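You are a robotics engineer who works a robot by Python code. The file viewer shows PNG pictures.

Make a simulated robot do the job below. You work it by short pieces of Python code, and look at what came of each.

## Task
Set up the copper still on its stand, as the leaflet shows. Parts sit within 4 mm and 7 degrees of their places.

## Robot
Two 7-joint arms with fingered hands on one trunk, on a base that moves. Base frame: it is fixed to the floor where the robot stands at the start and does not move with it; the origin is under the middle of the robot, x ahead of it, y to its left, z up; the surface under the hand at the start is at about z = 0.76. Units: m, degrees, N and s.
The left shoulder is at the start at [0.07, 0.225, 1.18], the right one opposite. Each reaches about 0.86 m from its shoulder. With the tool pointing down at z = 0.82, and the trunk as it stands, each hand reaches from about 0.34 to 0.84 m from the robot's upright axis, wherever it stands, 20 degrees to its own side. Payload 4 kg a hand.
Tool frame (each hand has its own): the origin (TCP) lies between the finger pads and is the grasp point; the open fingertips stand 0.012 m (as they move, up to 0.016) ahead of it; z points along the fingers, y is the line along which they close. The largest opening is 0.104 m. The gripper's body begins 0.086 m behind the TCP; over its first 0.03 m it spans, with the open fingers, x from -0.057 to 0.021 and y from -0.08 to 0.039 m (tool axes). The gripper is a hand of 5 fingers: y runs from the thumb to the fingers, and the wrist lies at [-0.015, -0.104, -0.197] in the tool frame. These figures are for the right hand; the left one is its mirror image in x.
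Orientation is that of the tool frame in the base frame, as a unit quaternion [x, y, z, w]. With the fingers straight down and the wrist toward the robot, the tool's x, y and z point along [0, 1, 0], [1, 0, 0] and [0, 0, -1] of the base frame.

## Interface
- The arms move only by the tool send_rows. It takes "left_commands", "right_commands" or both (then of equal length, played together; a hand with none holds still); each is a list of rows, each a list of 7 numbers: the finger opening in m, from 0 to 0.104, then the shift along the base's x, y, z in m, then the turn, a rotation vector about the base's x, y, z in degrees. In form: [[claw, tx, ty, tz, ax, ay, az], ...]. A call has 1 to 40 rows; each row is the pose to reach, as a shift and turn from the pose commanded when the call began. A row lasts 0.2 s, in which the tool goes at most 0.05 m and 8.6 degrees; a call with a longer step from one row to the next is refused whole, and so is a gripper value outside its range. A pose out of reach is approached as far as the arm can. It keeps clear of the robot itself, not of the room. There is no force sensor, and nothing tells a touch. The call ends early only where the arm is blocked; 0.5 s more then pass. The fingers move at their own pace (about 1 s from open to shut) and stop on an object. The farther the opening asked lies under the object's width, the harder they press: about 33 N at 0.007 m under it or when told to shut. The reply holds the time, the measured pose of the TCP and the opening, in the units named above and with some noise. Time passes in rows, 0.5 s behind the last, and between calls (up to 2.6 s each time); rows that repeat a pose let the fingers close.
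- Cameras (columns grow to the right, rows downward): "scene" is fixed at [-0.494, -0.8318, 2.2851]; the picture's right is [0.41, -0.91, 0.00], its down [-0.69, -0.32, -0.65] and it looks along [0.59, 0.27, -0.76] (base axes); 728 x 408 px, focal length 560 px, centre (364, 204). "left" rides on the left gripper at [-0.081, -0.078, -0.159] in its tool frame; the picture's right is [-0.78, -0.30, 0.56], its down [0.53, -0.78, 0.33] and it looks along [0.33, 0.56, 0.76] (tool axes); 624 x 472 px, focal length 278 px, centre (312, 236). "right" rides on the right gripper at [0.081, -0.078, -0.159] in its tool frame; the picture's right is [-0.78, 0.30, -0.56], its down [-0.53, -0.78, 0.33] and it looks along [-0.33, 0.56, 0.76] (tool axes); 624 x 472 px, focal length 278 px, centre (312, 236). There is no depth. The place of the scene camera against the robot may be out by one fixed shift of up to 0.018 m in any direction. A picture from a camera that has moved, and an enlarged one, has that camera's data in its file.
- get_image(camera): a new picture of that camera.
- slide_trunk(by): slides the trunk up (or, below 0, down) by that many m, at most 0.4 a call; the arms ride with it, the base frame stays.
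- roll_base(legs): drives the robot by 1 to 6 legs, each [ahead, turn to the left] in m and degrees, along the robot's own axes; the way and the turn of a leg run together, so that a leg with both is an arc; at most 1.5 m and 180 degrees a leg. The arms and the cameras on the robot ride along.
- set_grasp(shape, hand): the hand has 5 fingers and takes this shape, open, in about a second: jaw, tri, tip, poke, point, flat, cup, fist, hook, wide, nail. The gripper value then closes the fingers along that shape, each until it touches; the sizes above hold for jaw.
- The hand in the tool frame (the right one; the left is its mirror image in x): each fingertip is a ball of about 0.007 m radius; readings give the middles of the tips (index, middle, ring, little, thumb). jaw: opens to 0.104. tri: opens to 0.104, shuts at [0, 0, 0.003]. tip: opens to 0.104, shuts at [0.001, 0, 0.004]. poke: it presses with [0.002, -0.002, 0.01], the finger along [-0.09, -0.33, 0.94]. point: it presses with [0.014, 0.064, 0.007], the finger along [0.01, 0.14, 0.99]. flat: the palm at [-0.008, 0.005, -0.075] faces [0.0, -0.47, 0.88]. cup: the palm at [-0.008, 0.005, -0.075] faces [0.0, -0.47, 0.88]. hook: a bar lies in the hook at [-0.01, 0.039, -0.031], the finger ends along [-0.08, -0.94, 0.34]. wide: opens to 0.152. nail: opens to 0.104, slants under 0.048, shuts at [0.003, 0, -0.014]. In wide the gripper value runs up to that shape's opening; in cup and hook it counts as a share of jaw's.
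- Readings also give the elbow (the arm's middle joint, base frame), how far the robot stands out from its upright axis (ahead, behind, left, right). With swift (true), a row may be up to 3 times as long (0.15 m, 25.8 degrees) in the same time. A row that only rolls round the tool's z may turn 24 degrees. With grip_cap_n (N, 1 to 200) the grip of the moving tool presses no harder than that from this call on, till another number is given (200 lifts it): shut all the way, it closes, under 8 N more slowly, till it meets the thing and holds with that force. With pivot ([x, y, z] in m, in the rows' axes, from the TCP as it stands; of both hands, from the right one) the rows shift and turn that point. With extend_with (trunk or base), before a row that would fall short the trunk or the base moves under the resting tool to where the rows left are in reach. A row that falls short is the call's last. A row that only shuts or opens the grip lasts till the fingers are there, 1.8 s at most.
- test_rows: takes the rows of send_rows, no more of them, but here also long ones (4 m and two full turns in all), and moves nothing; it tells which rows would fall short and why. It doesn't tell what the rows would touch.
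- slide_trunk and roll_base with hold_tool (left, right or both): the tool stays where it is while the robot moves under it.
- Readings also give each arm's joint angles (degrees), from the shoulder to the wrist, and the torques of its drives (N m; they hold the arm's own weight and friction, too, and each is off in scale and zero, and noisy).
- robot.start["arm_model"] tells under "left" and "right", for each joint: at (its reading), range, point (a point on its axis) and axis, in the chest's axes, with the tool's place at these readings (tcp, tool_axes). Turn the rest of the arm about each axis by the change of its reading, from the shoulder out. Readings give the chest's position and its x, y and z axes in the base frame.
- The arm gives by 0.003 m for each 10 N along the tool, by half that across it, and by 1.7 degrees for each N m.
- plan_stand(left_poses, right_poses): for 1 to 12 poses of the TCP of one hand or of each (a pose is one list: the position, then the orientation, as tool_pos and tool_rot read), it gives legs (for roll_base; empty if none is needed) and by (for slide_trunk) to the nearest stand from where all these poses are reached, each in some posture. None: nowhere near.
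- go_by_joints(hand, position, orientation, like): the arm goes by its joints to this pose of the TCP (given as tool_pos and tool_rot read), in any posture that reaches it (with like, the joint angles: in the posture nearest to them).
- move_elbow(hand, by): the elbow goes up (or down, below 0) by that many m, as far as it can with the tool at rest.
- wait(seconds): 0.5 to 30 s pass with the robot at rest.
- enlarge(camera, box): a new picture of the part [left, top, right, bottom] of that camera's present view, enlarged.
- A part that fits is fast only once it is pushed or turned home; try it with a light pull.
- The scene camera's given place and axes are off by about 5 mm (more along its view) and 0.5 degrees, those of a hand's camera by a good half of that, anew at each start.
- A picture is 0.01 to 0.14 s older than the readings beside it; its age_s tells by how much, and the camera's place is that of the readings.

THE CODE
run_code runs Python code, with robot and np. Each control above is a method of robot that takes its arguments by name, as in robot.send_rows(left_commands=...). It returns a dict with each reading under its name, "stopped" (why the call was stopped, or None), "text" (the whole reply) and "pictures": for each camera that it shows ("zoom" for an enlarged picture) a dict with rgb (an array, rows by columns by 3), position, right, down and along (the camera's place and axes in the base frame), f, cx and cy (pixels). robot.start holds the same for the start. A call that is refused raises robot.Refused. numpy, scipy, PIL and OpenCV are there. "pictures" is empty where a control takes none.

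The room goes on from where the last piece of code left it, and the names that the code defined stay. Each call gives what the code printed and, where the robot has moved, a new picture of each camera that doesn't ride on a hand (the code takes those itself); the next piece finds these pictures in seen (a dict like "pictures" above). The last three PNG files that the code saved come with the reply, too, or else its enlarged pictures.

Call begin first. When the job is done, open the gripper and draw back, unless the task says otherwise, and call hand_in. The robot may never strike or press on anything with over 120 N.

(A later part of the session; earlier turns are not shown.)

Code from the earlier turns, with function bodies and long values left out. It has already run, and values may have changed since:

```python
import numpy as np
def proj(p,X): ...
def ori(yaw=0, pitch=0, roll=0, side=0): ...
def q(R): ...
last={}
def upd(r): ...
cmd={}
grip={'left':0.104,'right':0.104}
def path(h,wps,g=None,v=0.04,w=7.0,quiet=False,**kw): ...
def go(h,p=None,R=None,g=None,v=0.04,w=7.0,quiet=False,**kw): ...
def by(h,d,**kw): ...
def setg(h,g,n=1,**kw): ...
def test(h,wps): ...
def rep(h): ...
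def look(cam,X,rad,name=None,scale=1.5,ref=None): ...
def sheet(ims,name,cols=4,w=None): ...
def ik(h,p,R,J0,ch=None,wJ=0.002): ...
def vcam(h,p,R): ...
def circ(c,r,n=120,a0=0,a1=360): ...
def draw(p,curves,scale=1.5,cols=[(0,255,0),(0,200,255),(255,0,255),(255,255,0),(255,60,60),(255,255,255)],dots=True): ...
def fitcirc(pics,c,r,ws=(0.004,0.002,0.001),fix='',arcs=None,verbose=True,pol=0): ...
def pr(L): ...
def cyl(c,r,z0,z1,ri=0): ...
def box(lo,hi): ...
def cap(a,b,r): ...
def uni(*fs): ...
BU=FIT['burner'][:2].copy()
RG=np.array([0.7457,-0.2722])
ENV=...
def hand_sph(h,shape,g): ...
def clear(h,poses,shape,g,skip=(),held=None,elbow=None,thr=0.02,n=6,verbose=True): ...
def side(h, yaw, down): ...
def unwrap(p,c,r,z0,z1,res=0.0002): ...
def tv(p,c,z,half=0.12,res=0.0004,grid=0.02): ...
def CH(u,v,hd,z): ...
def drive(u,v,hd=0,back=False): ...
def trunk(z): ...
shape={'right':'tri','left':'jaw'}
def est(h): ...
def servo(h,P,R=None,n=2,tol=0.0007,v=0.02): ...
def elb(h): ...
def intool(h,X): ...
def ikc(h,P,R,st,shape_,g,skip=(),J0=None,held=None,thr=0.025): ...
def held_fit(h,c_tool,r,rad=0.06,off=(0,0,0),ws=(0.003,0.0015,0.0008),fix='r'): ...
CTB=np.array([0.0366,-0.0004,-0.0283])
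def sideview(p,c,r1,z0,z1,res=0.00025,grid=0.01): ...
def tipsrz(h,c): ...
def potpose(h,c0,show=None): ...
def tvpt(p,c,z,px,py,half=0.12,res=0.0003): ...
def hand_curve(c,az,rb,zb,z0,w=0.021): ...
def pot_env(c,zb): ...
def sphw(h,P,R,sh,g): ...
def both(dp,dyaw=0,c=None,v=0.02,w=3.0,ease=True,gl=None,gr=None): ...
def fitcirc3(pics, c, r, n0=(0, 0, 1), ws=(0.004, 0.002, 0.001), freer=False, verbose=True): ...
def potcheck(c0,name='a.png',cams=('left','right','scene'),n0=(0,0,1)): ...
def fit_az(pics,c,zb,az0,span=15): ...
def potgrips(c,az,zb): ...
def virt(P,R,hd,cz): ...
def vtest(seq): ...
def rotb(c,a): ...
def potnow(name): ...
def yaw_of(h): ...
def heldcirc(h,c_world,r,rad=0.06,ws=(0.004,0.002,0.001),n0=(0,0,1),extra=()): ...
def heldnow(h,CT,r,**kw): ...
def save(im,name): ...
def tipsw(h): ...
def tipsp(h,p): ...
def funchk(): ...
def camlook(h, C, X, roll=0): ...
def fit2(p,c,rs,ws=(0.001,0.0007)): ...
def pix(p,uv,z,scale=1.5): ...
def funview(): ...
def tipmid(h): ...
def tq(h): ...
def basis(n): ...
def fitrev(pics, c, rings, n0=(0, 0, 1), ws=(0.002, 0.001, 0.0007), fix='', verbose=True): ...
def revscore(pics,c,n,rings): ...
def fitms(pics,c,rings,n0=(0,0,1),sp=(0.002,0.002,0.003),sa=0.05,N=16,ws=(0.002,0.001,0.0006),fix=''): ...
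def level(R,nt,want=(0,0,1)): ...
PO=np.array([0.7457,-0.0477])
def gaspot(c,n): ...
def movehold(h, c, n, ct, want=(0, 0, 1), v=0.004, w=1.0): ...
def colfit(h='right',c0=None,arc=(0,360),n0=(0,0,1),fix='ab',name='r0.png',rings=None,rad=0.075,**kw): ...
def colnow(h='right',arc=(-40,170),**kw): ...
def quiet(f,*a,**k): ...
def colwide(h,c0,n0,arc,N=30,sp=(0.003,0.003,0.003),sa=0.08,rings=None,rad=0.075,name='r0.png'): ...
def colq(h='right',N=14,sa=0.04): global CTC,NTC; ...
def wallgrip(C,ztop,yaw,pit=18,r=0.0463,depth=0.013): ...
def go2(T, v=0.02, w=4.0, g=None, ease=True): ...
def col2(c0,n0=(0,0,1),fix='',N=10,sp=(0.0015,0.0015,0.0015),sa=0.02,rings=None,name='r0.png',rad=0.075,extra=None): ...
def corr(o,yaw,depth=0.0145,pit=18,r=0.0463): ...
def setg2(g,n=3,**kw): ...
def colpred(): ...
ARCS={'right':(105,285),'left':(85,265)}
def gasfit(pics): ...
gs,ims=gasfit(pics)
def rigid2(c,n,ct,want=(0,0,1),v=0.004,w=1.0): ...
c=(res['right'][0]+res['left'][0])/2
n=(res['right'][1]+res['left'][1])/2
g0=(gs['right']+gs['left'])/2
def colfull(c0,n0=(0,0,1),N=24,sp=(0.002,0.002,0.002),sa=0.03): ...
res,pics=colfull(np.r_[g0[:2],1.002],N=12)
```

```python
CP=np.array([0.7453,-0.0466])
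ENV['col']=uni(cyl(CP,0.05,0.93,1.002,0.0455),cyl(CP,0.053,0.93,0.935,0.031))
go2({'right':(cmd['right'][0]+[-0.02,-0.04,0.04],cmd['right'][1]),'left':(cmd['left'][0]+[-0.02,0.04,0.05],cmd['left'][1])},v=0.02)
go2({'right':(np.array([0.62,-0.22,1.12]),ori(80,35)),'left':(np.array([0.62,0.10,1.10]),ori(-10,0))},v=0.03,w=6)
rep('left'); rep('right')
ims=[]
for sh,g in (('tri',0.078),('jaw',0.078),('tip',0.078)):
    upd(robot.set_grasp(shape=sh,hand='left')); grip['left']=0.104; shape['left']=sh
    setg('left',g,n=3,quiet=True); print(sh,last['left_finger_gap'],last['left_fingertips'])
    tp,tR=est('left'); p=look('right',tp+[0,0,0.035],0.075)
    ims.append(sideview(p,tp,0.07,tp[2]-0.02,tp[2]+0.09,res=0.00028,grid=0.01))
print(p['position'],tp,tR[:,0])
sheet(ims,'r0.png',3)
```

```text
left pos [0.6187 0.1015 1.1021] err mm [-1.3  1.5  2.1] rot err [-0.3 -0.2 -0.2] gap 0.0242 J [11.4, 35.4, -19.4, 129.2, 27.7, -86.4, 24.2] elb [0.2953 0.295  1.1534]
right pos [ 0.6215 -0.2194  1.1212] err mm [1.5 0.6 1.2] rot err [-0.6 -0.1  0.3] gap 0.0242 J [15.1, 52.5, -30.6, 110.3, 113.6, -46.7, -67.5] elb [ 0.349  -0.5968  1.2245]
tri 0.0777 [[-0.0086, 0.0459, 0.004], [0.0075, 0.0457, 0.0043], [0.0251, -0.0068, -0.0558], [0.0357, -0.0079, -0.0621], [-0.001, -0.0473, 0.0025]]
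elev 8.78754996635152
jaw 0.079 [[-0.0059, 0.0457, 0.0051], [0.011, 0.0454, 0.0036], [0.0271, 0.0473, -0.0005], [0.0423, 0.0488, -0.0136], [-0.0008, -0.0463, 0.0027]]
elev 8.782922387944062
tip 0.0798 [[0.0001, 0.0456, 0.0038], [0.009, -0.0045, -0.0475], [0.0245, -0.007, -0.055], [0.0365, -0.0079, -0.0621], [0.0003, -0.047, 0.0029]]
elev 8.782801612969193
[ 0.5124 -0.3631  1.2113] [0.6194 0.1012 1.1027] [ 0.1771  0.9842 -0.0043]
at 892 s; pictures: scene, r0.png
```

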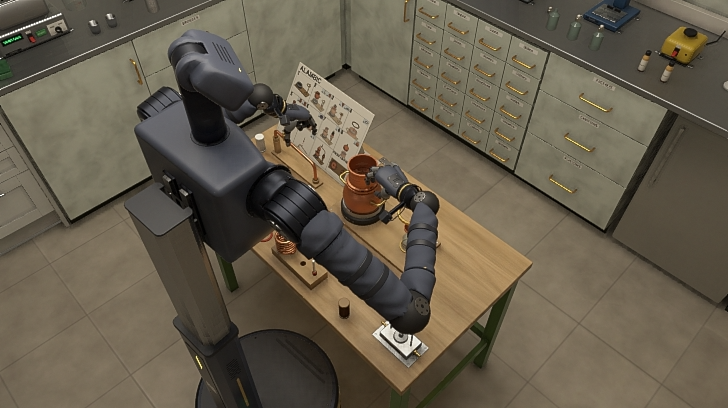

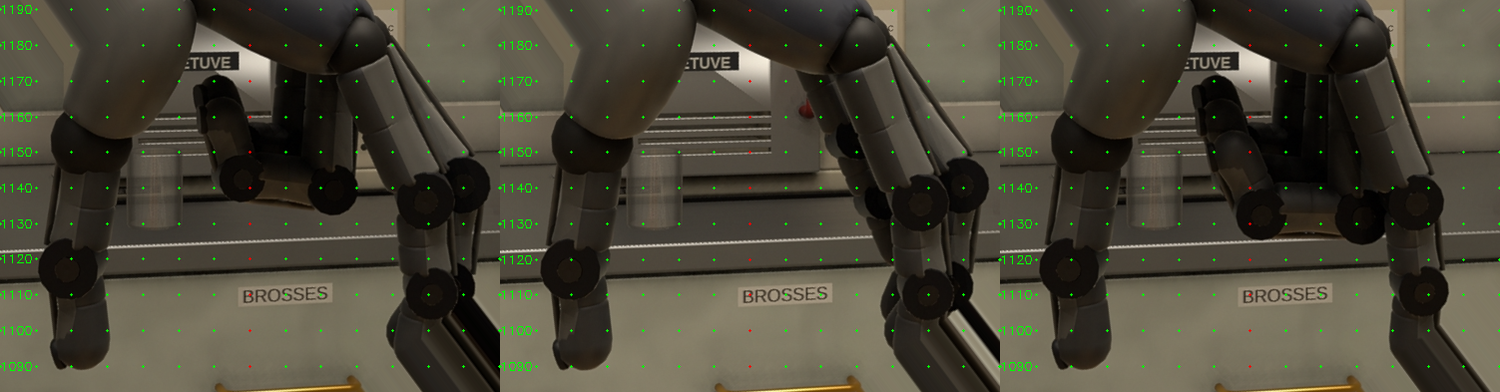

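```python
print(BU,RG)
BK=np.array([0.5329,0.4588])
for cz in (1.3,1.42):
  st=(0.178,-0.124,3.6,cz)
  for yaw in (0,25):
    print(cz,yaw,end=''); ikc('left',np.r_[BK,0.8325],ori(yaw,4),st,'tri',0.095,skip=('bucket',),J0=last['left_joint angles'])
  for yaw in (-20,-40):
    for z in (1.045,0.98):
      print(cz,yaw,z,end=''); ikc('left',np.r_[RG[:2],z],ori(yaw,4),st,'tri',0.095,J0=last['left_joint angles'])
```

```text
[ 0.7446 -0.0477] [ 0.7457 -0.2722]
1.3 0  J [-18.  35.  32.  86.  64. -55. -40.] e 0.0 0.0 elb [0.1583 0.3005 1.0441] clear: free
1.3 25  J [-24.  38.  25.  95.  37. -45.   8.] e 0.0 0.0 elb [0.1335 0.3077 1.0585] clear: free
1.3 -20 1.045  J [ 47. -18. -47.  78.   4. -85.  30.] e 0.0 0.0 elb [0.4749 0.0064 1.0967] clear: free
1.3 -20 0.98  J [ 41. -17. -48.  74.   1. -76.  31.] e 0.0 0.0 elb [0.4533 0.0105 1.0719] clear: ring 12mm @0.00 [  0 -54   3], post 13mm @0.00 [ 9 54  4]
1.3 -40 1.045  J [ 48. -14. -44.  78.  20. -79.  10.] e 0.0 0.0 elb [0.484  0.0277 1.0985] clear: free
1.3 -40 0.98  J [ 42. -13. -46.  74.  17. -71.   8.] e 0.0 0.0 elb [0.4635 0.0314 1.0742] clear: ring 12mm @0.00 [  0 -54   3]
1.42 0  J [ -8.  31.  24.  61.  71. -43. -62.] e 0.0 0.0 elb [0.203  0.281  1.1416] clear: free
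1.42 25  J [-16.  43.  -0.  72.  35. -21.  19.] e 0.0 0.0 elb [0.1721 0.3285 1.184 ] clear: free
1.42 -20 1.045  J [ 37. -16. -49.  69.  -2. -68.  31.] e 0.0 0.0 elb [0.4374 0.0106 1.1775] clear: free
1.42 -20 0.98  J [ 34. -17. -49.  59.  -6. -58.  32.] e 0.0 0.0 elb [0.4239 0.0053 1.1688] clear: ring 12mm @0.00 [  0 -54   3], post 13mm @0.00 [ 9 54  4]
1.42 -40 1.045  J [ 39. -13. -47.  68.  16. -63.   7.] e 0.0 0.0 elb [0.4484 0.0309 1.1799] clear: free
1.42 -40 0.98  J [ 36. -14. -47.  59.  14. -52.   4.] e 0.0 0.0 elb [0.4355 0.0243 1.171 ] clear: ring 12mm @0.00 [  0 -54   3]
at 892 s; pictures: none, as the robot has not moved
```

```python
upd(robot.set_grasp(shape='tri',hand='left')); grip['left']=0.104; shape['left']='tri'
trunk(1.37)
Rb=ori(20,3)
path('left',[([0.58,0.30,1.02],ori(10,3)),(np.r_[BK,0.95],Rb)],v=0.03)
go('right',[0.58,-0.02,1.09],ori(85,45),v=0.03)
pl=look('left',np.r_[BK,0.82],0.07); pr_=look('right',np.r_[BK,0.81],0.06)
BR=[(0.041,0),(0.0375,0)]
c,n,cv_=fitms([pl],np.r_[BK,0.8505],BR,fix='ab',N=10)
for r in (0.041,0.0375): fitcirc([pl],np.r_[c[:2],0.8505],r,ws=(0.001,0.0007),fix='z')
save(draw(pl,cv_),'l0.png')
save(sideview(pr_,c,0.06,0.735,0.875,res=0.00015,grid=0.005),'r0.png')
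```

```text
trunk [ 0.1773 -0.1255  1.3701] None
left pos [0.5309 0.4613 0.948 ] err mm [-2.   2.5 -2. ] rot err [ 0.1  0.2 -0.2] gap 0.0954 J [-29.5, 46.2, 27.1, 99.8, 46.8, -47.6, 7.5] elb [0.1251 0.3421 1.1688]
right pos [ 0.5809 -0.0185  1.0903] err mm [0.9 1.5 0.3] rot err [ 0.3 -0.  -0.1] gap 0.0242 J [22.9, 28.6, -47.9, 110.7, 92.2, -34.9, -54.0] elb [ 0.3994 -0.4783  1.1002]
fit c [0.5335 0.4583 0.8504] tilt [0. 0.] scores [np.float32(11.5), np.float32(11.5), np.float32(11.5), np.float32(6.6), np.float32(6.5)]
circle [0.5334 0.4583 0.8505] r 0.0409 med|e| 0.05 inl 0.99
circle [0.5335 0.4583 0.8505] r 0.0375 med|e| 0.06 inl 1.00
elev 28.10894305202423
at 903 s; pictures: scene, l0.png, r0.png
```

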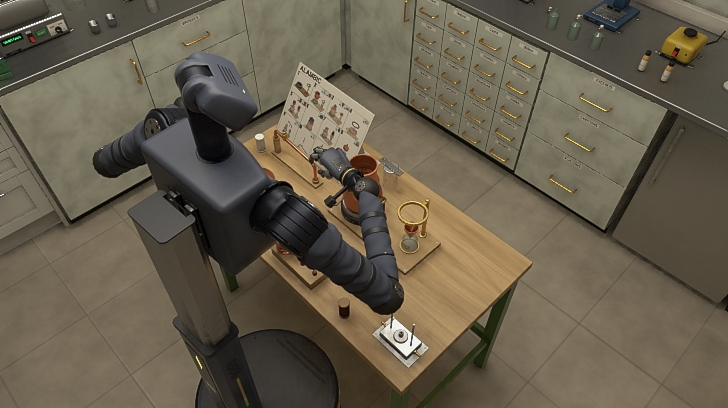

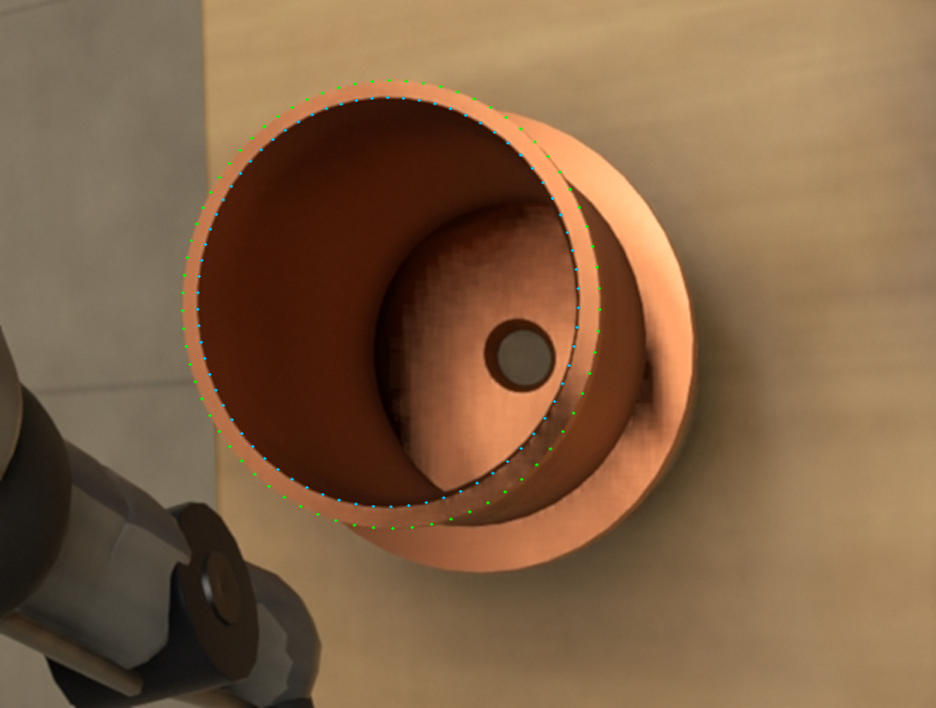

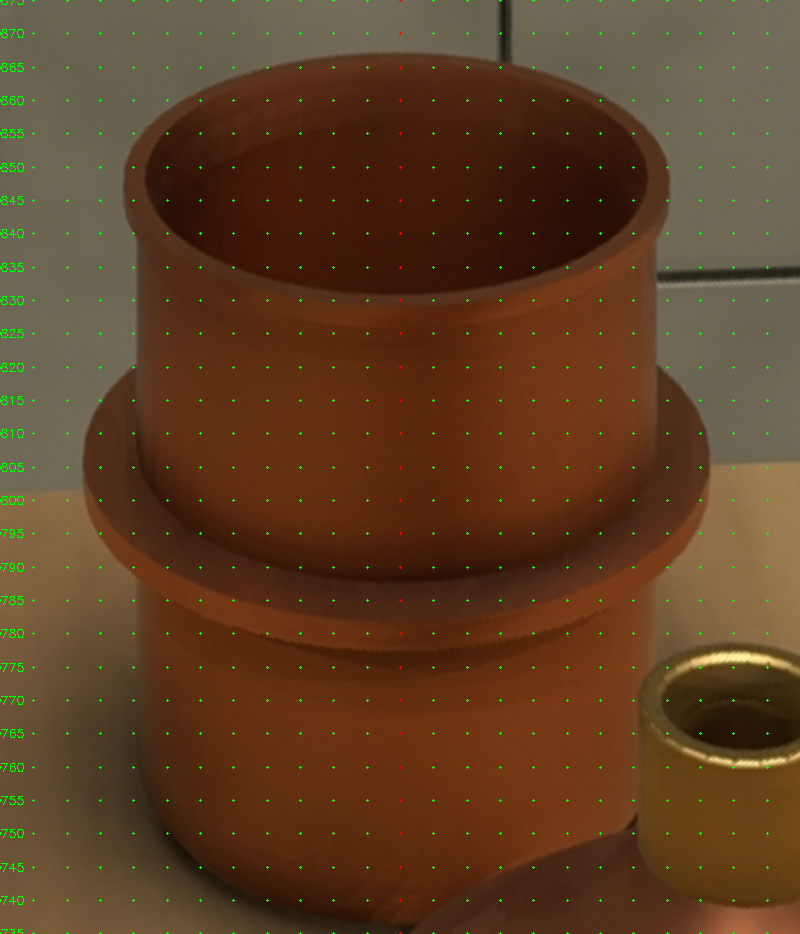

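```python
BK=np.array([0.5334,0.4583])
Pb=np.r_[BK,0.8505-0.021]-Rb@np.array([0,0,0.003])
go('left',Pb+[0,0,0.04],Rb,v=0.02,quiet=True); servo('left',Pb+[0,0,0.04],Rb)
ARC=(-160,50)
c,n,tp,tR=colfit('left',np.r_[BK,0.8505],ARC,rings=BR,name='l0.png',rad=0.065)
want=c+[0,0,-0.021]-Rb@np.array([0,0,0.003])
by('left',want-tp,v=0.008,quiet=True); upd(robot.wait(seconds=0.5))
c,n,tp,tR=colfit('left',np.r_[BK,0.8505],ARC,rings=BR,name='l0.png',rad=0.065)
pr_=look('right',np.r_[BK,0.83],0.07)
save(sideview(pr_,c,0.075,0.76,0.91,res=0.00018,grid=0.005),'r0.png')
```

```text
servo err mm [0.8 0.8 0.9] rot [ 0.1 -0.2 -0.1]
fit c [0.5335 0.4596 0.8504] tilt [0. 0.] scores [np.float32(11.7), np.float32(11.7), np.float32(11.7), np.float32(11.7), np.float32(6.8)]
 in tool [ 0.0007 -0.0016  0.0229] [ 0.0011  0.0564 -0.9984] tips r,dz [(np.float64(60.1), np.float64(23.7)), (np.float64(59.6), np.float64(22.7)), (np.float64(25.6), np.float64(77.5)), (np.float64(37.3), np.float64(84.6)), (np.float64(59.4), np.float64(18.2))]
fit c [0.5327 0.4585 0.85  ] tilt [0. 0.] scores [np.float32(11.4), np.float32(11.4), np.float32(11.4), np.float32(11.4), np.float32(6.6)]
 in tool [-0.0001  0.0019 -0.0186] [ 0.0007  0.0567 -0.9984] tips r,dz [(np.float64(58.8), np.float64(-17.9)), (np.float64(58.6), np.float64(-18.9)), (np.float64(26.9), np.float64(35.9)), (np.float64(38.6), np.float64(42.9)), (np.float64(60.6), np.float64(-23.4))]
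elev 25.97779597307285
at 923 s; pictures: scene, l0.png, r0.png
```

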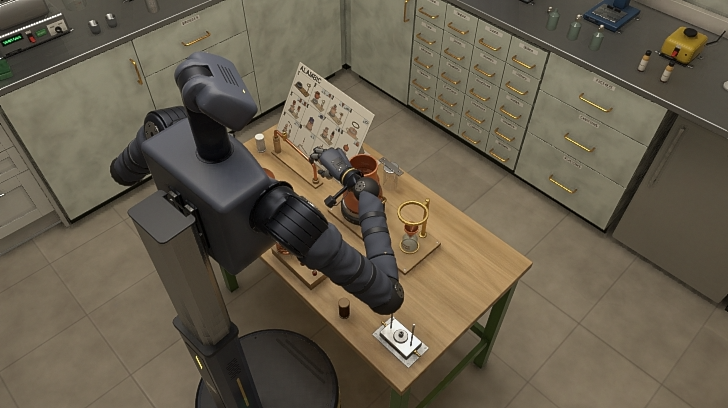

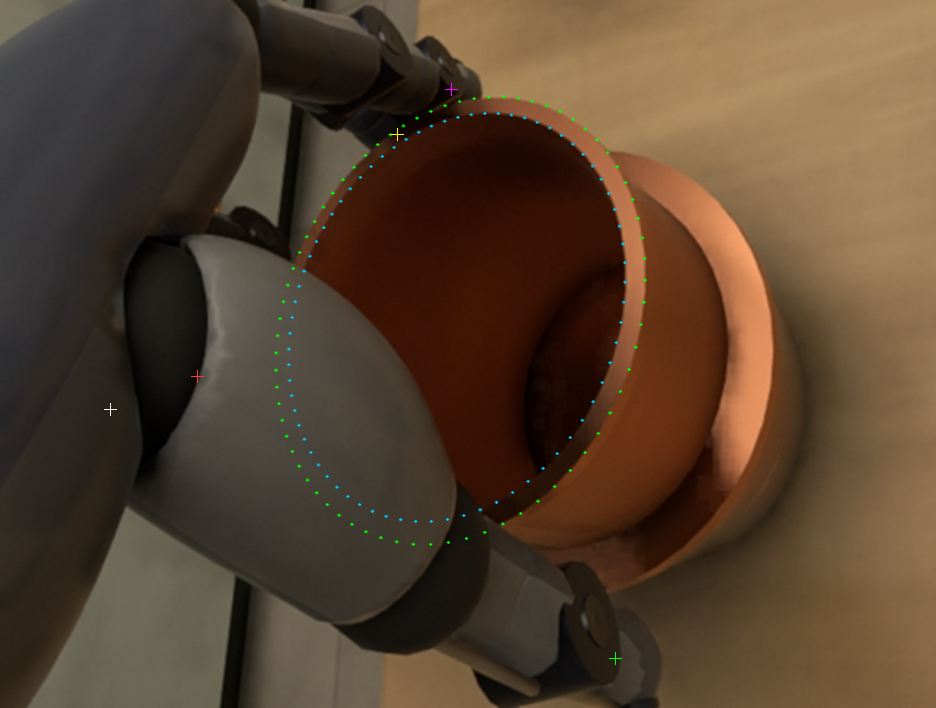

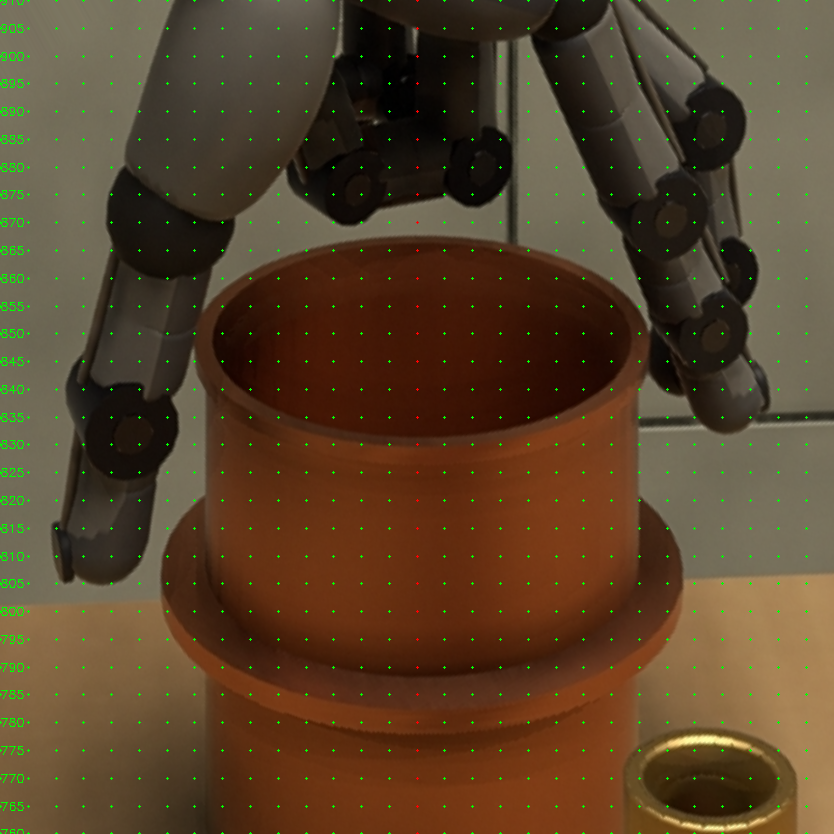

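```python
by('left',Rb[:,1]*0.0008,v=0.001,quiet=True)
for g in (0.086,0.078,0.066):
    setg('left',g,n=3,grip_cap_n=12,quiet=True); print(g,last['left_finger_gap'])
upd(robot.wait(seconds=0.5))
def bucq(N=10,sa=0.02,sp=0.0015,name='l0.png'):
    global CTB,NTB
    tp,tR=est('left'); c,n,CTB,NTB=colwide('left',tp+tR@CTB,tR@NTB,ARC,N=N,sp=(sp,sp,sp),sa=sa,rings=BR,rad=0.065,name=name)
    print('  t %.1f gap'%last['clock'],last['left_finger_gap'],'thumb',last['left_fingertips'][4]); return c,n
CTB=np.array([0,0.001,-0.0186]); NTB=np.array([0,0.056,-0.998])
c,n=bucq()
pr_=look('right',np.r_[BK,0.83],0.07)
save(sideview(pr_,c,0.075,0.76,0.91,res=0.00018,grid=0.005),'r0.png')
by('left',[0,0,0.006],v=0.002,quiet=True); c,n=bucq()
for i in range(4):
    upd(robot.wait(seconds=7)); c,n=bucq()
```

```text
0.086 0.0882
0.078 0.0756
0.066 0.0757
fit c [0.5341 0.4594 0.8487] tilt [-0.9 -0.3] scores [np.float32(10.9), np.float32(10.9), np.float32(10.9), np.float32(9.4), np.float32(7.8)]
 c_t [ -0.6   1.8 -18.1] tilt_t [0.  2.3] tips r,dz [(44.0, -20.4), (42.8, -20.8), (46.2, -23.5)]
  t 930.6 gap 0.0757 thumb [0.0002, -0.0453, 0.0035]
elev 25.94327478637319
fit c [0.5338 0.4588 0.8545] tilt [-1.  -0.2] scores [np.float32(11.0), np.float32(11.0), np.float32(11.0), np.float32(11.0), np.float32(11.0)]
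 c_t [ -0.6   1.8 -18. ] tilt_t [0.2 2.2] tips r,dz [(44.0, -20.4), (42.8, -20.8), (46.3, -23.3)]
  t 931.7 gap 0.0757 thumb [0.0002, -0.0453, 0.0035]
fit c [0.5347 0.4582 0.855 ] tilt [-0.7 -0.3] scores [np.float32(10.9), np.float32(10.9), np.float32(10.9), np.float32(10.9), np.float32(9.5)]
 c_t [ -0.7   2.  -17.8] tilt_t [-0.1  2.5] tips r,dz [(42.5, -19.8), (42.7, -20.5), (45.9, -22.5)]
  t 938.7 gap 0.0767 thumb [0.0015, -0.0448, 0.0027]
fit c [0.5344 0.4581 0.8552] tilt [-0.9 -0.1] scores [np.float32(11.0), np.float32(10.9), np.float32(10.9), np.float32(10.9), np.float32(10.9)]
 c_t [ -0.7   1.7 -18. ] tilt_t [0.2 2.4] tips r,dz [(42.7, -20.1), (43.0, -20.7), (46.1, -23.3)]
  t 945.7 gap 0.076 thumb [0.0, -0.0453, 0.0033]
fit c [0.5348 0.4581 0.8546] tilt [-1.3  0.1] scores [np.float32(10.8), np.float32(10.8), np.float32(10.8), np.float32(10.8), np.float32(9.3)]
 c_t [ -0.8   2.  -17.4] tilt_t [0.5 2.1] tips r,dz [(42.3, -19.8), (42.7, -20.3), (46.5, -22.4)]
  t 952.7 gap 0.0758 thumb [0.0, -0.0453, 0.0033]
fit c [0.5347 0.4581 0.8551] tilt [-1.  0.] scores [np.float32(11.0), np.float32(10.9), np.float32(10.9), np.float32(10.9), np.float32(10.8)]
 c_t [ -0.8   1.9 -17.9] tilt_t [0.4 2.3] tips r,dz [(42.4, -20.1), (42.8, -20.6), (46.3, -23.1)]
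  t 959.7 gap 0.0762 thumb [0.0, -0.0453, 0.0033]
at 960 s; pictures: scene, r0.png, l0.png
```

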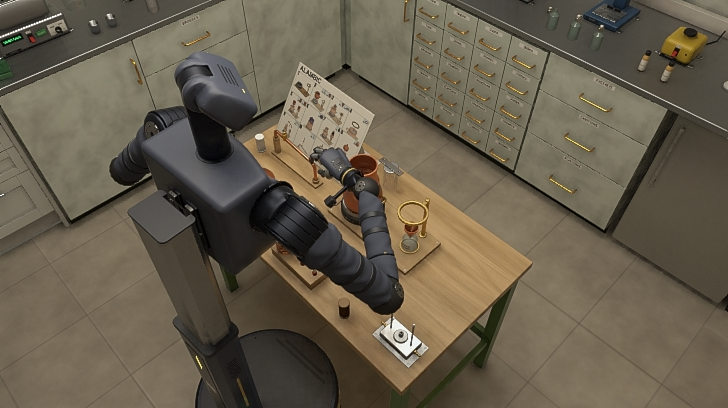

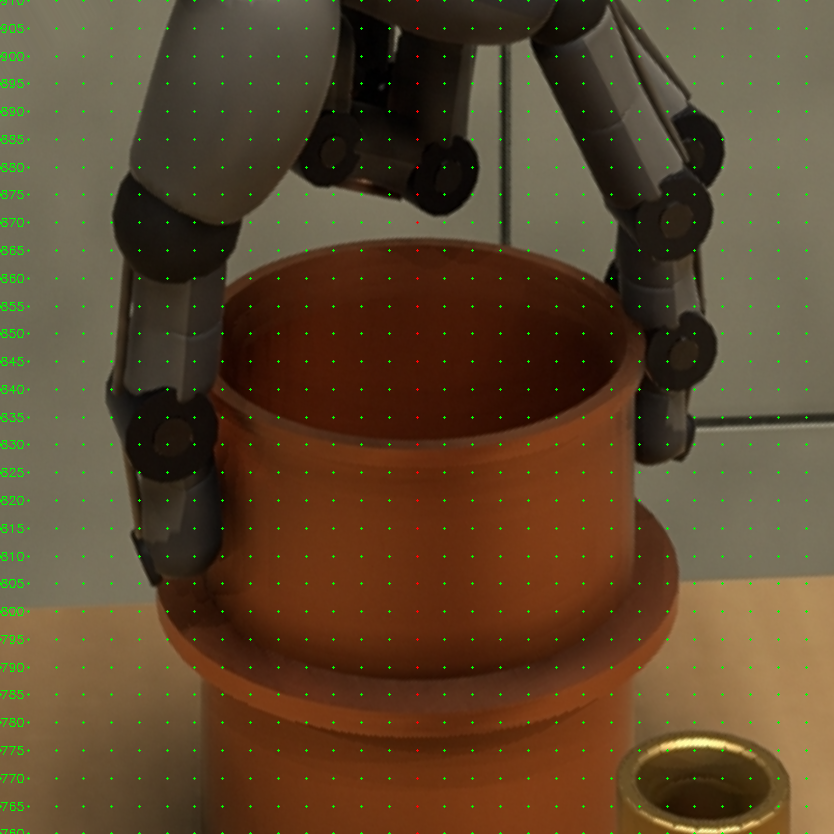

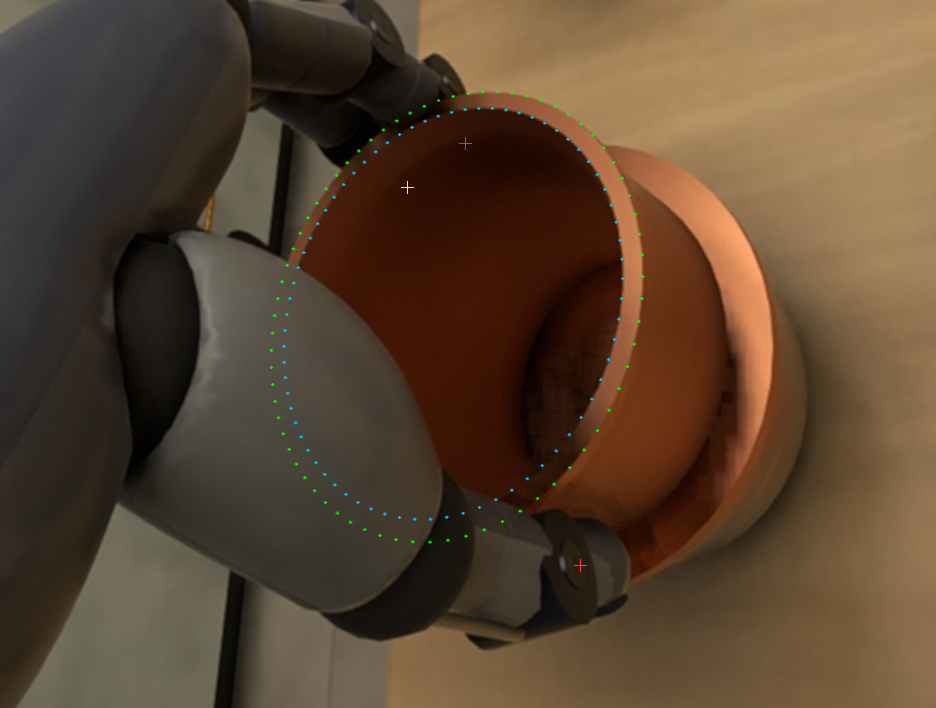

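```python
Rr=ori(62,50); Pr=np.array([0.68,-0.50,1.02])
cam=vcam('right',Pr,Rr); print(cam['position'],proj(cam,np.r_[RG[:2],0.96]),ik('right',Pr,Rr,last['right_joint angles']))
path('right',[([0.58,-0.25,1.10],ori(75,48)),([0.62,-0.45,1.08],Rr),(Pr,Rr)],v=0.04)
clear('right',[cmd['right'],cmd['right']],'tri',0.024,elbow=elb('right'),thr=0.06)
def hp(C,yaw): 
    R=level(ori(yaw,2.3),NTB); return (np.array(C)-R@CTB,R)
W=[hp(np.r_[BK,0.99],20),hp([0.58,0.22,1.02],5),hp([0.60,-0.04,1.05],-15),hp([0.64,-0.22,1.065],-28),hp(np.r_[RG[:2],1.065],-32),hp(np.r_[RG[:2],1.0],-32)]
heldB=np.array([[CTB[0],CTB[1],CTB[2]+z,0.045] for z in (0.02,0.045,0.06)])
clear('left',[cmd['left']]+W[:5],'tri',0.076,skip=('bucket','table'),held=heldB,thr=0.03)
test('left',W)
```

```text
[ 0.5233 -0.6184  1.0643] [221.9993 237.5921] (array([   5.2241,   45.1168,    6.573 ,   60.6141,  133.0715,  -83.2311, -101.0112]), np.float64(0.010301599690811469), np.float64(0.004729237633333957))
right pos [ 0.6779 -0.4972  1.0177] err mm [-2.1  2.8 -2.3] rot err [ 0.4 -0.2 -0.2] gap 0.0242 J [4.3, 47.1, 2.7, 61.1, 137.7, -81.1, -103.0] elb [ 0.3113 -0.5863  1.1467]
clear: free
clear: ring 6mm @0.96 [-1  2 42], post 18mm @1.00 [-1  2 42]
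every row is in reach
left fingertips at the last pose, as now bent (base frame): [[0.615, -0.563, 0.979], [0.629, -0.551, 0.979], [0.611, -0.503, 1.046], [0.62, -0.494, 1.052], [0.568, -0.487, 0.976]]
at 963 s; pictures: scene
```

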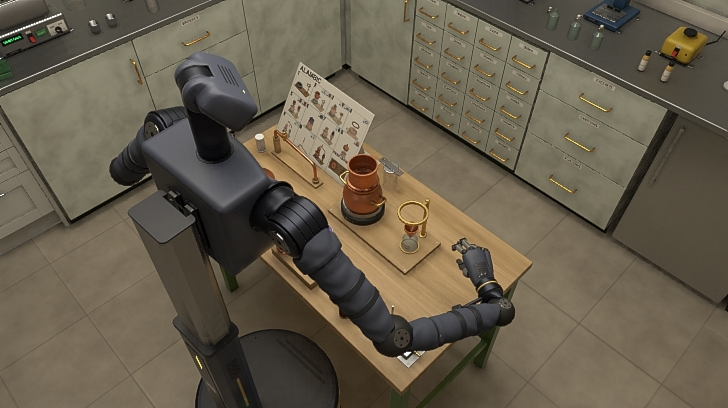

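```python
def sgo(h,P,R=None,v=0.025,w=4.0):
    go2({h:(np.array(P,float),cmd[h][1] if R is None else R)},v=v,w=w)
sgo('left',*W[0]); c,n=bucq(N=6)
path('left',W[1:3],v=0.022,w=3); c,n=bucq(N=6)
assert abs(CTB[2]+0.018)<0.003
ARC=(-200,10)
path('left',W[3:5],v=0.018,w=3); upd(robot.wait(seconds=0.5)); c,n=bucq(N=6)
pr_=look('right',np.r_[RG[:2],0.98],0.08)
save(sideview(pr_,RG,0.07,0.91,1.08,res=0.00018,grid=0.005),'r0.png')
pl=look('left',np.r_[RG[:2],0.97],0.075)
save(draw(pl,[circ(np.r_[RG[:2],0.9543],0.049,60),circ(np.r_[RG[:2],0.9543],0.0415,60),circ(c-n*0.0905,0.039,60)]),'l1.png')
```

```text
fit c [0.5316 0.4589 0.9922] tilt [0.2 0. ] scores [np.float32(11.2), np.float32(11.2), np.float32(11.2), np.float32(8.3), np.float32(7.7)]
 c_t [ -0.6   1.8 -18.1] tilt_t [0.5 2.3] tips r,dz [(42.6, -20.3), (42.9, -20.8), (46.4, -22.6)]
  t 965.7 gap 0.0762 thumb [0.0002, -0.0455, 0.0026]
left pos [ 0.5987 -0.0355  1.0311] err mm [-0.4  3.3 -0.9] rot err [0.3 0.3 0.2] gap 0.0754 J [11.5, 16.2, -36.4, 128.6, 5.1, -91.4, 24.8] elb [0.3083 0.1889 1.0597]
fit c [ 0.5993 -0.0371  1.0498] tilt [ 0.4 -0.4] scores [np.float32(11.0), np.float32(11.0), np.float32(11.0), np.float32(11.0), np.float32(7.5)]
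 c_t [ -1.2   1.4 -18.3] tilt_t [0.2 2.4] tips r,dz [(43.0, -20.0), (43.5, -20.9), (46.0, -22.8)]
  t 971.4 gap 0.0754 thumb [0.0002, -0.0455, 0.0026]
left pos [ 0.7439 -0.2699  1.045 ] err mm [-1.3  0.8 -2. ] rot err [0.6 0.1 0.5] gap 0.076 J [59.2, -4.6, -72.3, 73.6, 30.7, -67.0, 38.4] elb [0.517  0.0769 1.2055]
fit c [ 0.7434 -0.2713  1.0637] tilt [-0.2 -0.9] scores [np.float32(11.4), np.float32(11.4), np.float32(11.4), np.float32(11.4), np.float32(11.4)]
 c_t [ -1.1   1.1 -18.2] tilt_t [-0.1  2.4] tips r,dz [(43.8, -21.2), (43.6, -20.9), (45.8, -22.7)]
  t 976.0 gap 0.076 thumb [0.0002, -0.0455, 0.0026]
elev 9.045040873168459
at 976 s; pictures: scene, l0.png, r0.png, l1.png
```

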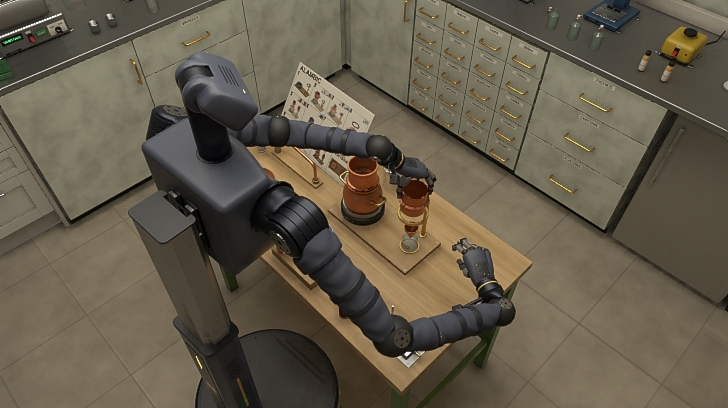

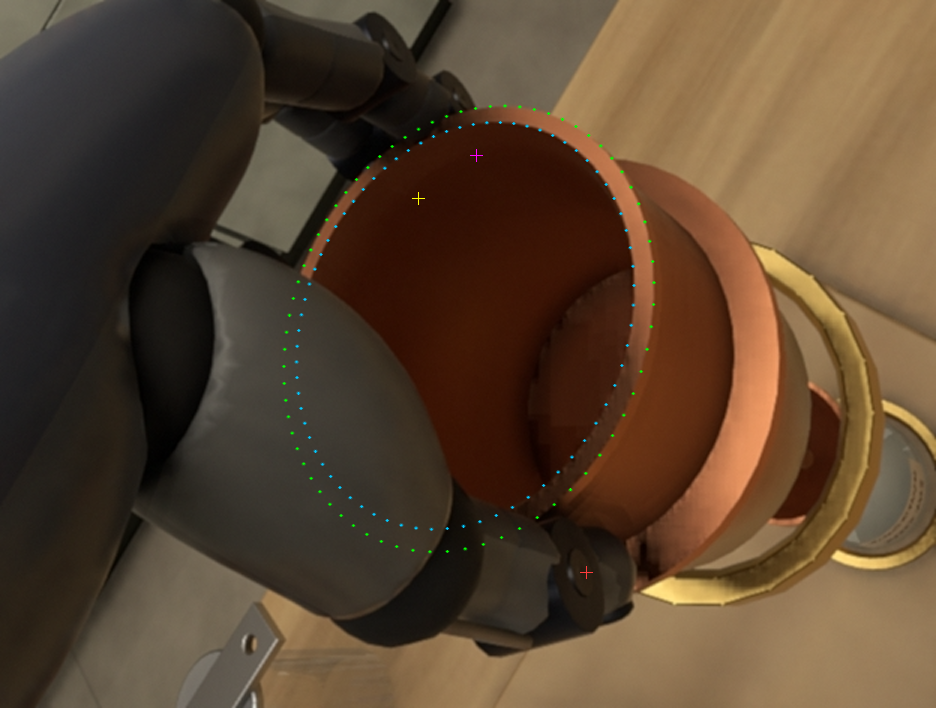

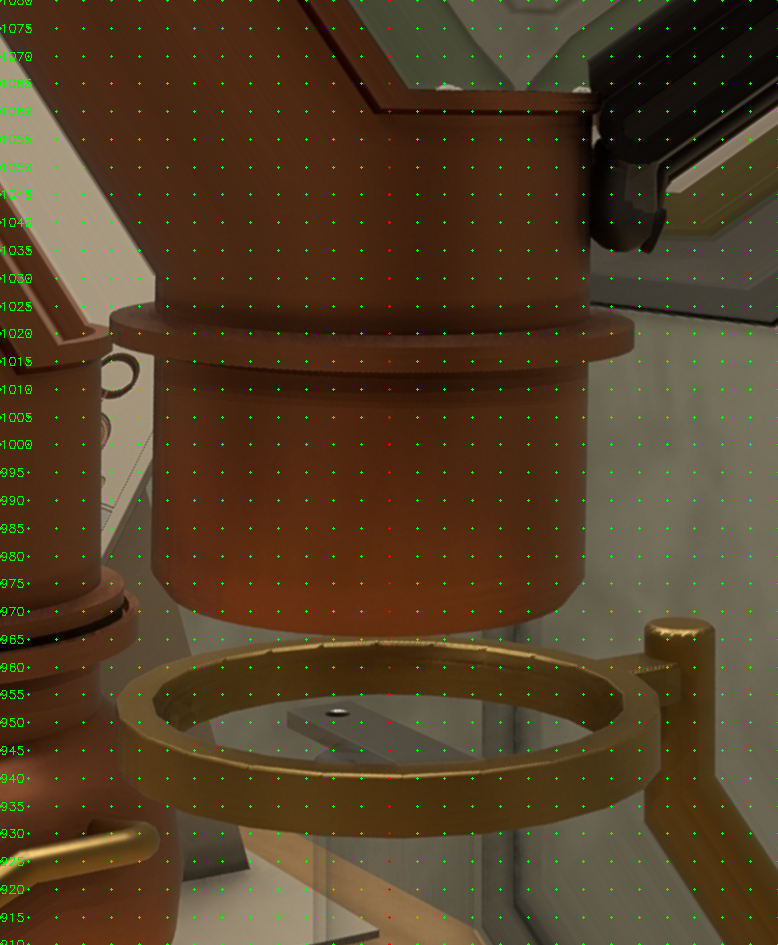

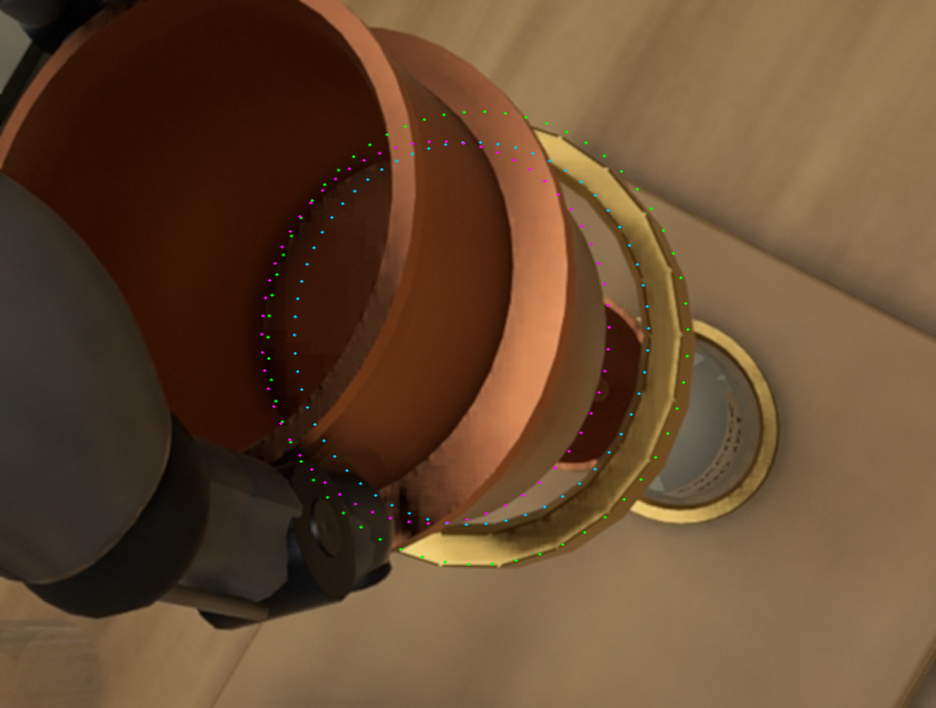

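```python
RR=[(0.0488,0),(0.0422,0)]
def bucring(c0,n0):
    out={}; ims=[]
    pl=look('left',np.r_[RG[:2],(c0[2]+0.95)/2],0.08); pr_=look('right',np.r_[RG[:2],(c0[2]+0.94)/2],0.085)
    for nm,p,ra,br in (('left',pl,(-190,-60),[(0.041,0,[(-200,10)]),(0.0375,0,[(-200,10)]),(0.047,-0.0415,[(-170,-70)]),(0.039,-0.0415,[(-170,-70)])]),
                    ('right',pr_,(0,360),[(0.047,-0.0415,[(140,340)]),(0.047,-0.0455,[(150,330)]),(0.041,0,[(150,330)]),(0.041,-0.003,[(150,330)])])):
        cr,_,cv1=fitms([p],np.r_[RG[:2],0.9543],[(r,dz,[ra]) for r,dz in RR],N=10,fix='abz' if nm=='left' else 'ab')
        cb,nb,cv2_=fitms([p],c0,br,n0=n0,N=10,sa=0.01,fix='' if nm=='left' else 'ab')
        print(nm,'flange-ring mm',np.round((cb-nb*0.0455-cr)*1000,1)); out[nm]=(cb,nb,cr); ims.append(draw(p,cv1+cv2_,1.2))
    sheet(ims,'l0.png',2); save(sideview(pr_,RG,0.07,0.90,1.07,res=0.00018,grid=0.005),'r0.png'); return out
o=bucring(c,n)
```

```text
fit c [ 0.7465 -0.2703  0.9543] tilt [0. 0.] scores [np.float32(10.2), np.float32(10.2), np.float32(10.2), np.float32(9.1), np.float32(8.6)]
fit c [ 0.7434 -0.2713  1.0638] tilt [-0.1 -1.2] scores [np.float32(11.4), np.float32(11.4), np.float32(11.4), np.float32(10.3), np.float32(9.6)]
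left flange-ring mm [-3.  -0.1 64.1]
fit c [ 0.7464 -0.2707  0.954 ] tilt [0. 0.] scores [np.float32(11.3), np.float32(11.3), np.float32(11.2), np.float32(11.2), np.float32(11.1)]
fit c [ 0.7456 -0.2683  1.0642] tilt [-0.2 -0.9] scores [np.float32(8.5), np.float32(8.5), np.float32(8.4), np.float32(8.4), np.float32(6.5)]
right flange-ring mm [-0.7  3.1 64.7]
elev 10.401308313725602
at 976 s; pictures: l0.png, r0.png
```

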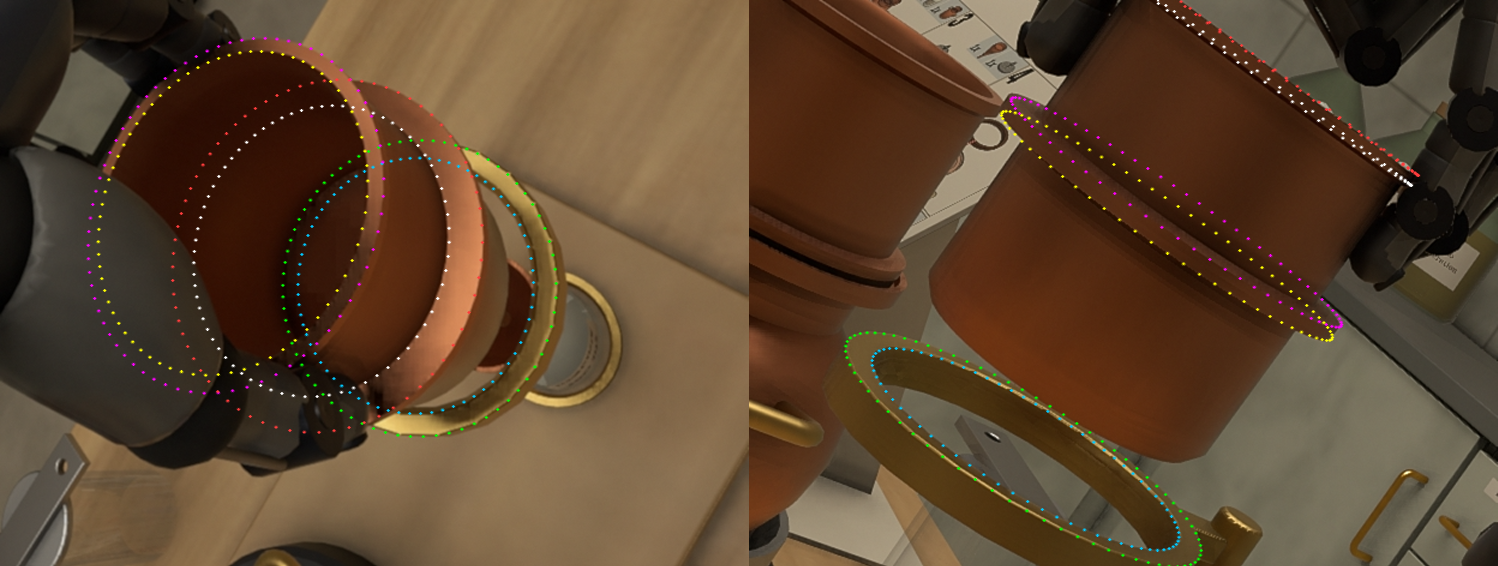

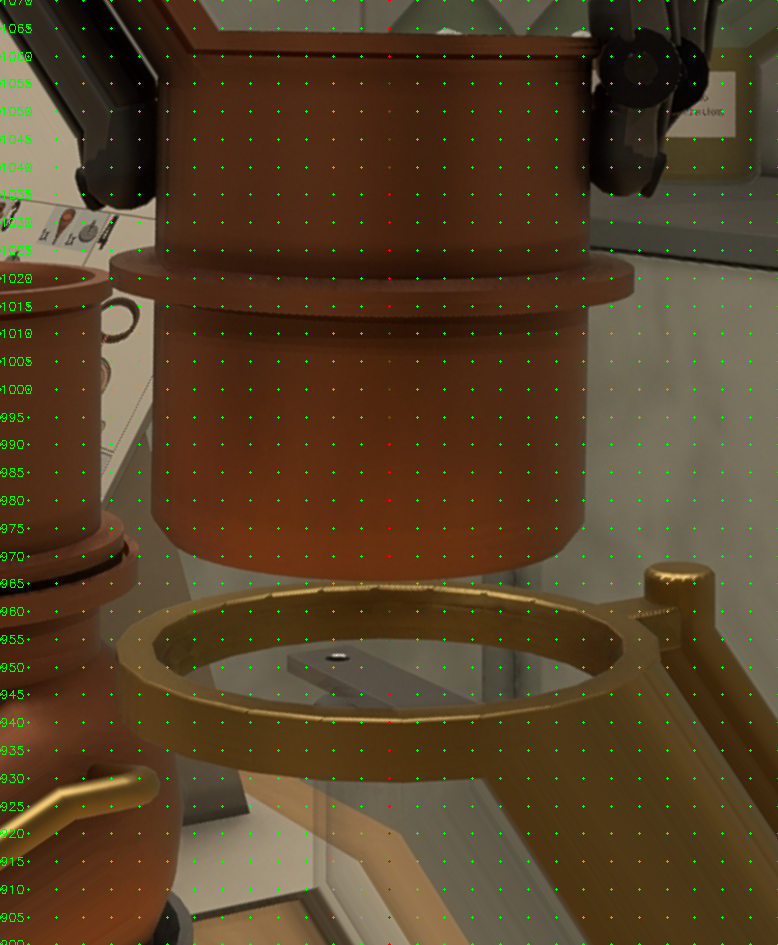

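```python
cb,nb,cr=o['left']
movehold('left',cb,nb,np.r_[cr[:2]+[-0.0002,-0.0006],cb[2]-0.010],v=0.003)
by('left',[0,0,-0.042],v=0.005,quiet=True); upd(robot.wait(seconds=0.5))
tp,tR=est('left'); o=bucring(tp+tR@CTB,tR@NTB)
```

```text
fit c [ 0.7431 -0.2712  0.9543] tilt [0. 0.] scores [np.float32(9.6), np.float32(9.5), np.float32(9.5), np.float32(9.5), np.float32(9.5)]
fit c [ 0.7481 -0.2717  1.0118] tilt [0.5 0.4] scores [np.float32(11.2), np.float32(11.2), np.float32(11.2), np.float32(9.6), np.float32(9.2)]
left flange-ring mm [ 4.5 -0.8 12. ]
fit c [ 0.7461 -0.2709  0.9545] tilt [0. 0.] scores [np.float32(8.7), np.float32(8.6), np.float32(8.6), np.float32(8.4), np.float32(5.9)]
fit c [ 0.7484 -0.2699  1.0126] tilt [-0.1  0.4] scores [np.float32(9.6), np.float32(9.6), np.float32(9.5), np.float32(9.5), np.float32(9.4)]
right flange-ring mm [ 2.3  0.7 12.6]
elev 10.406977813182685
at 980 s; pictures: scene, l0.png, r0.png
```

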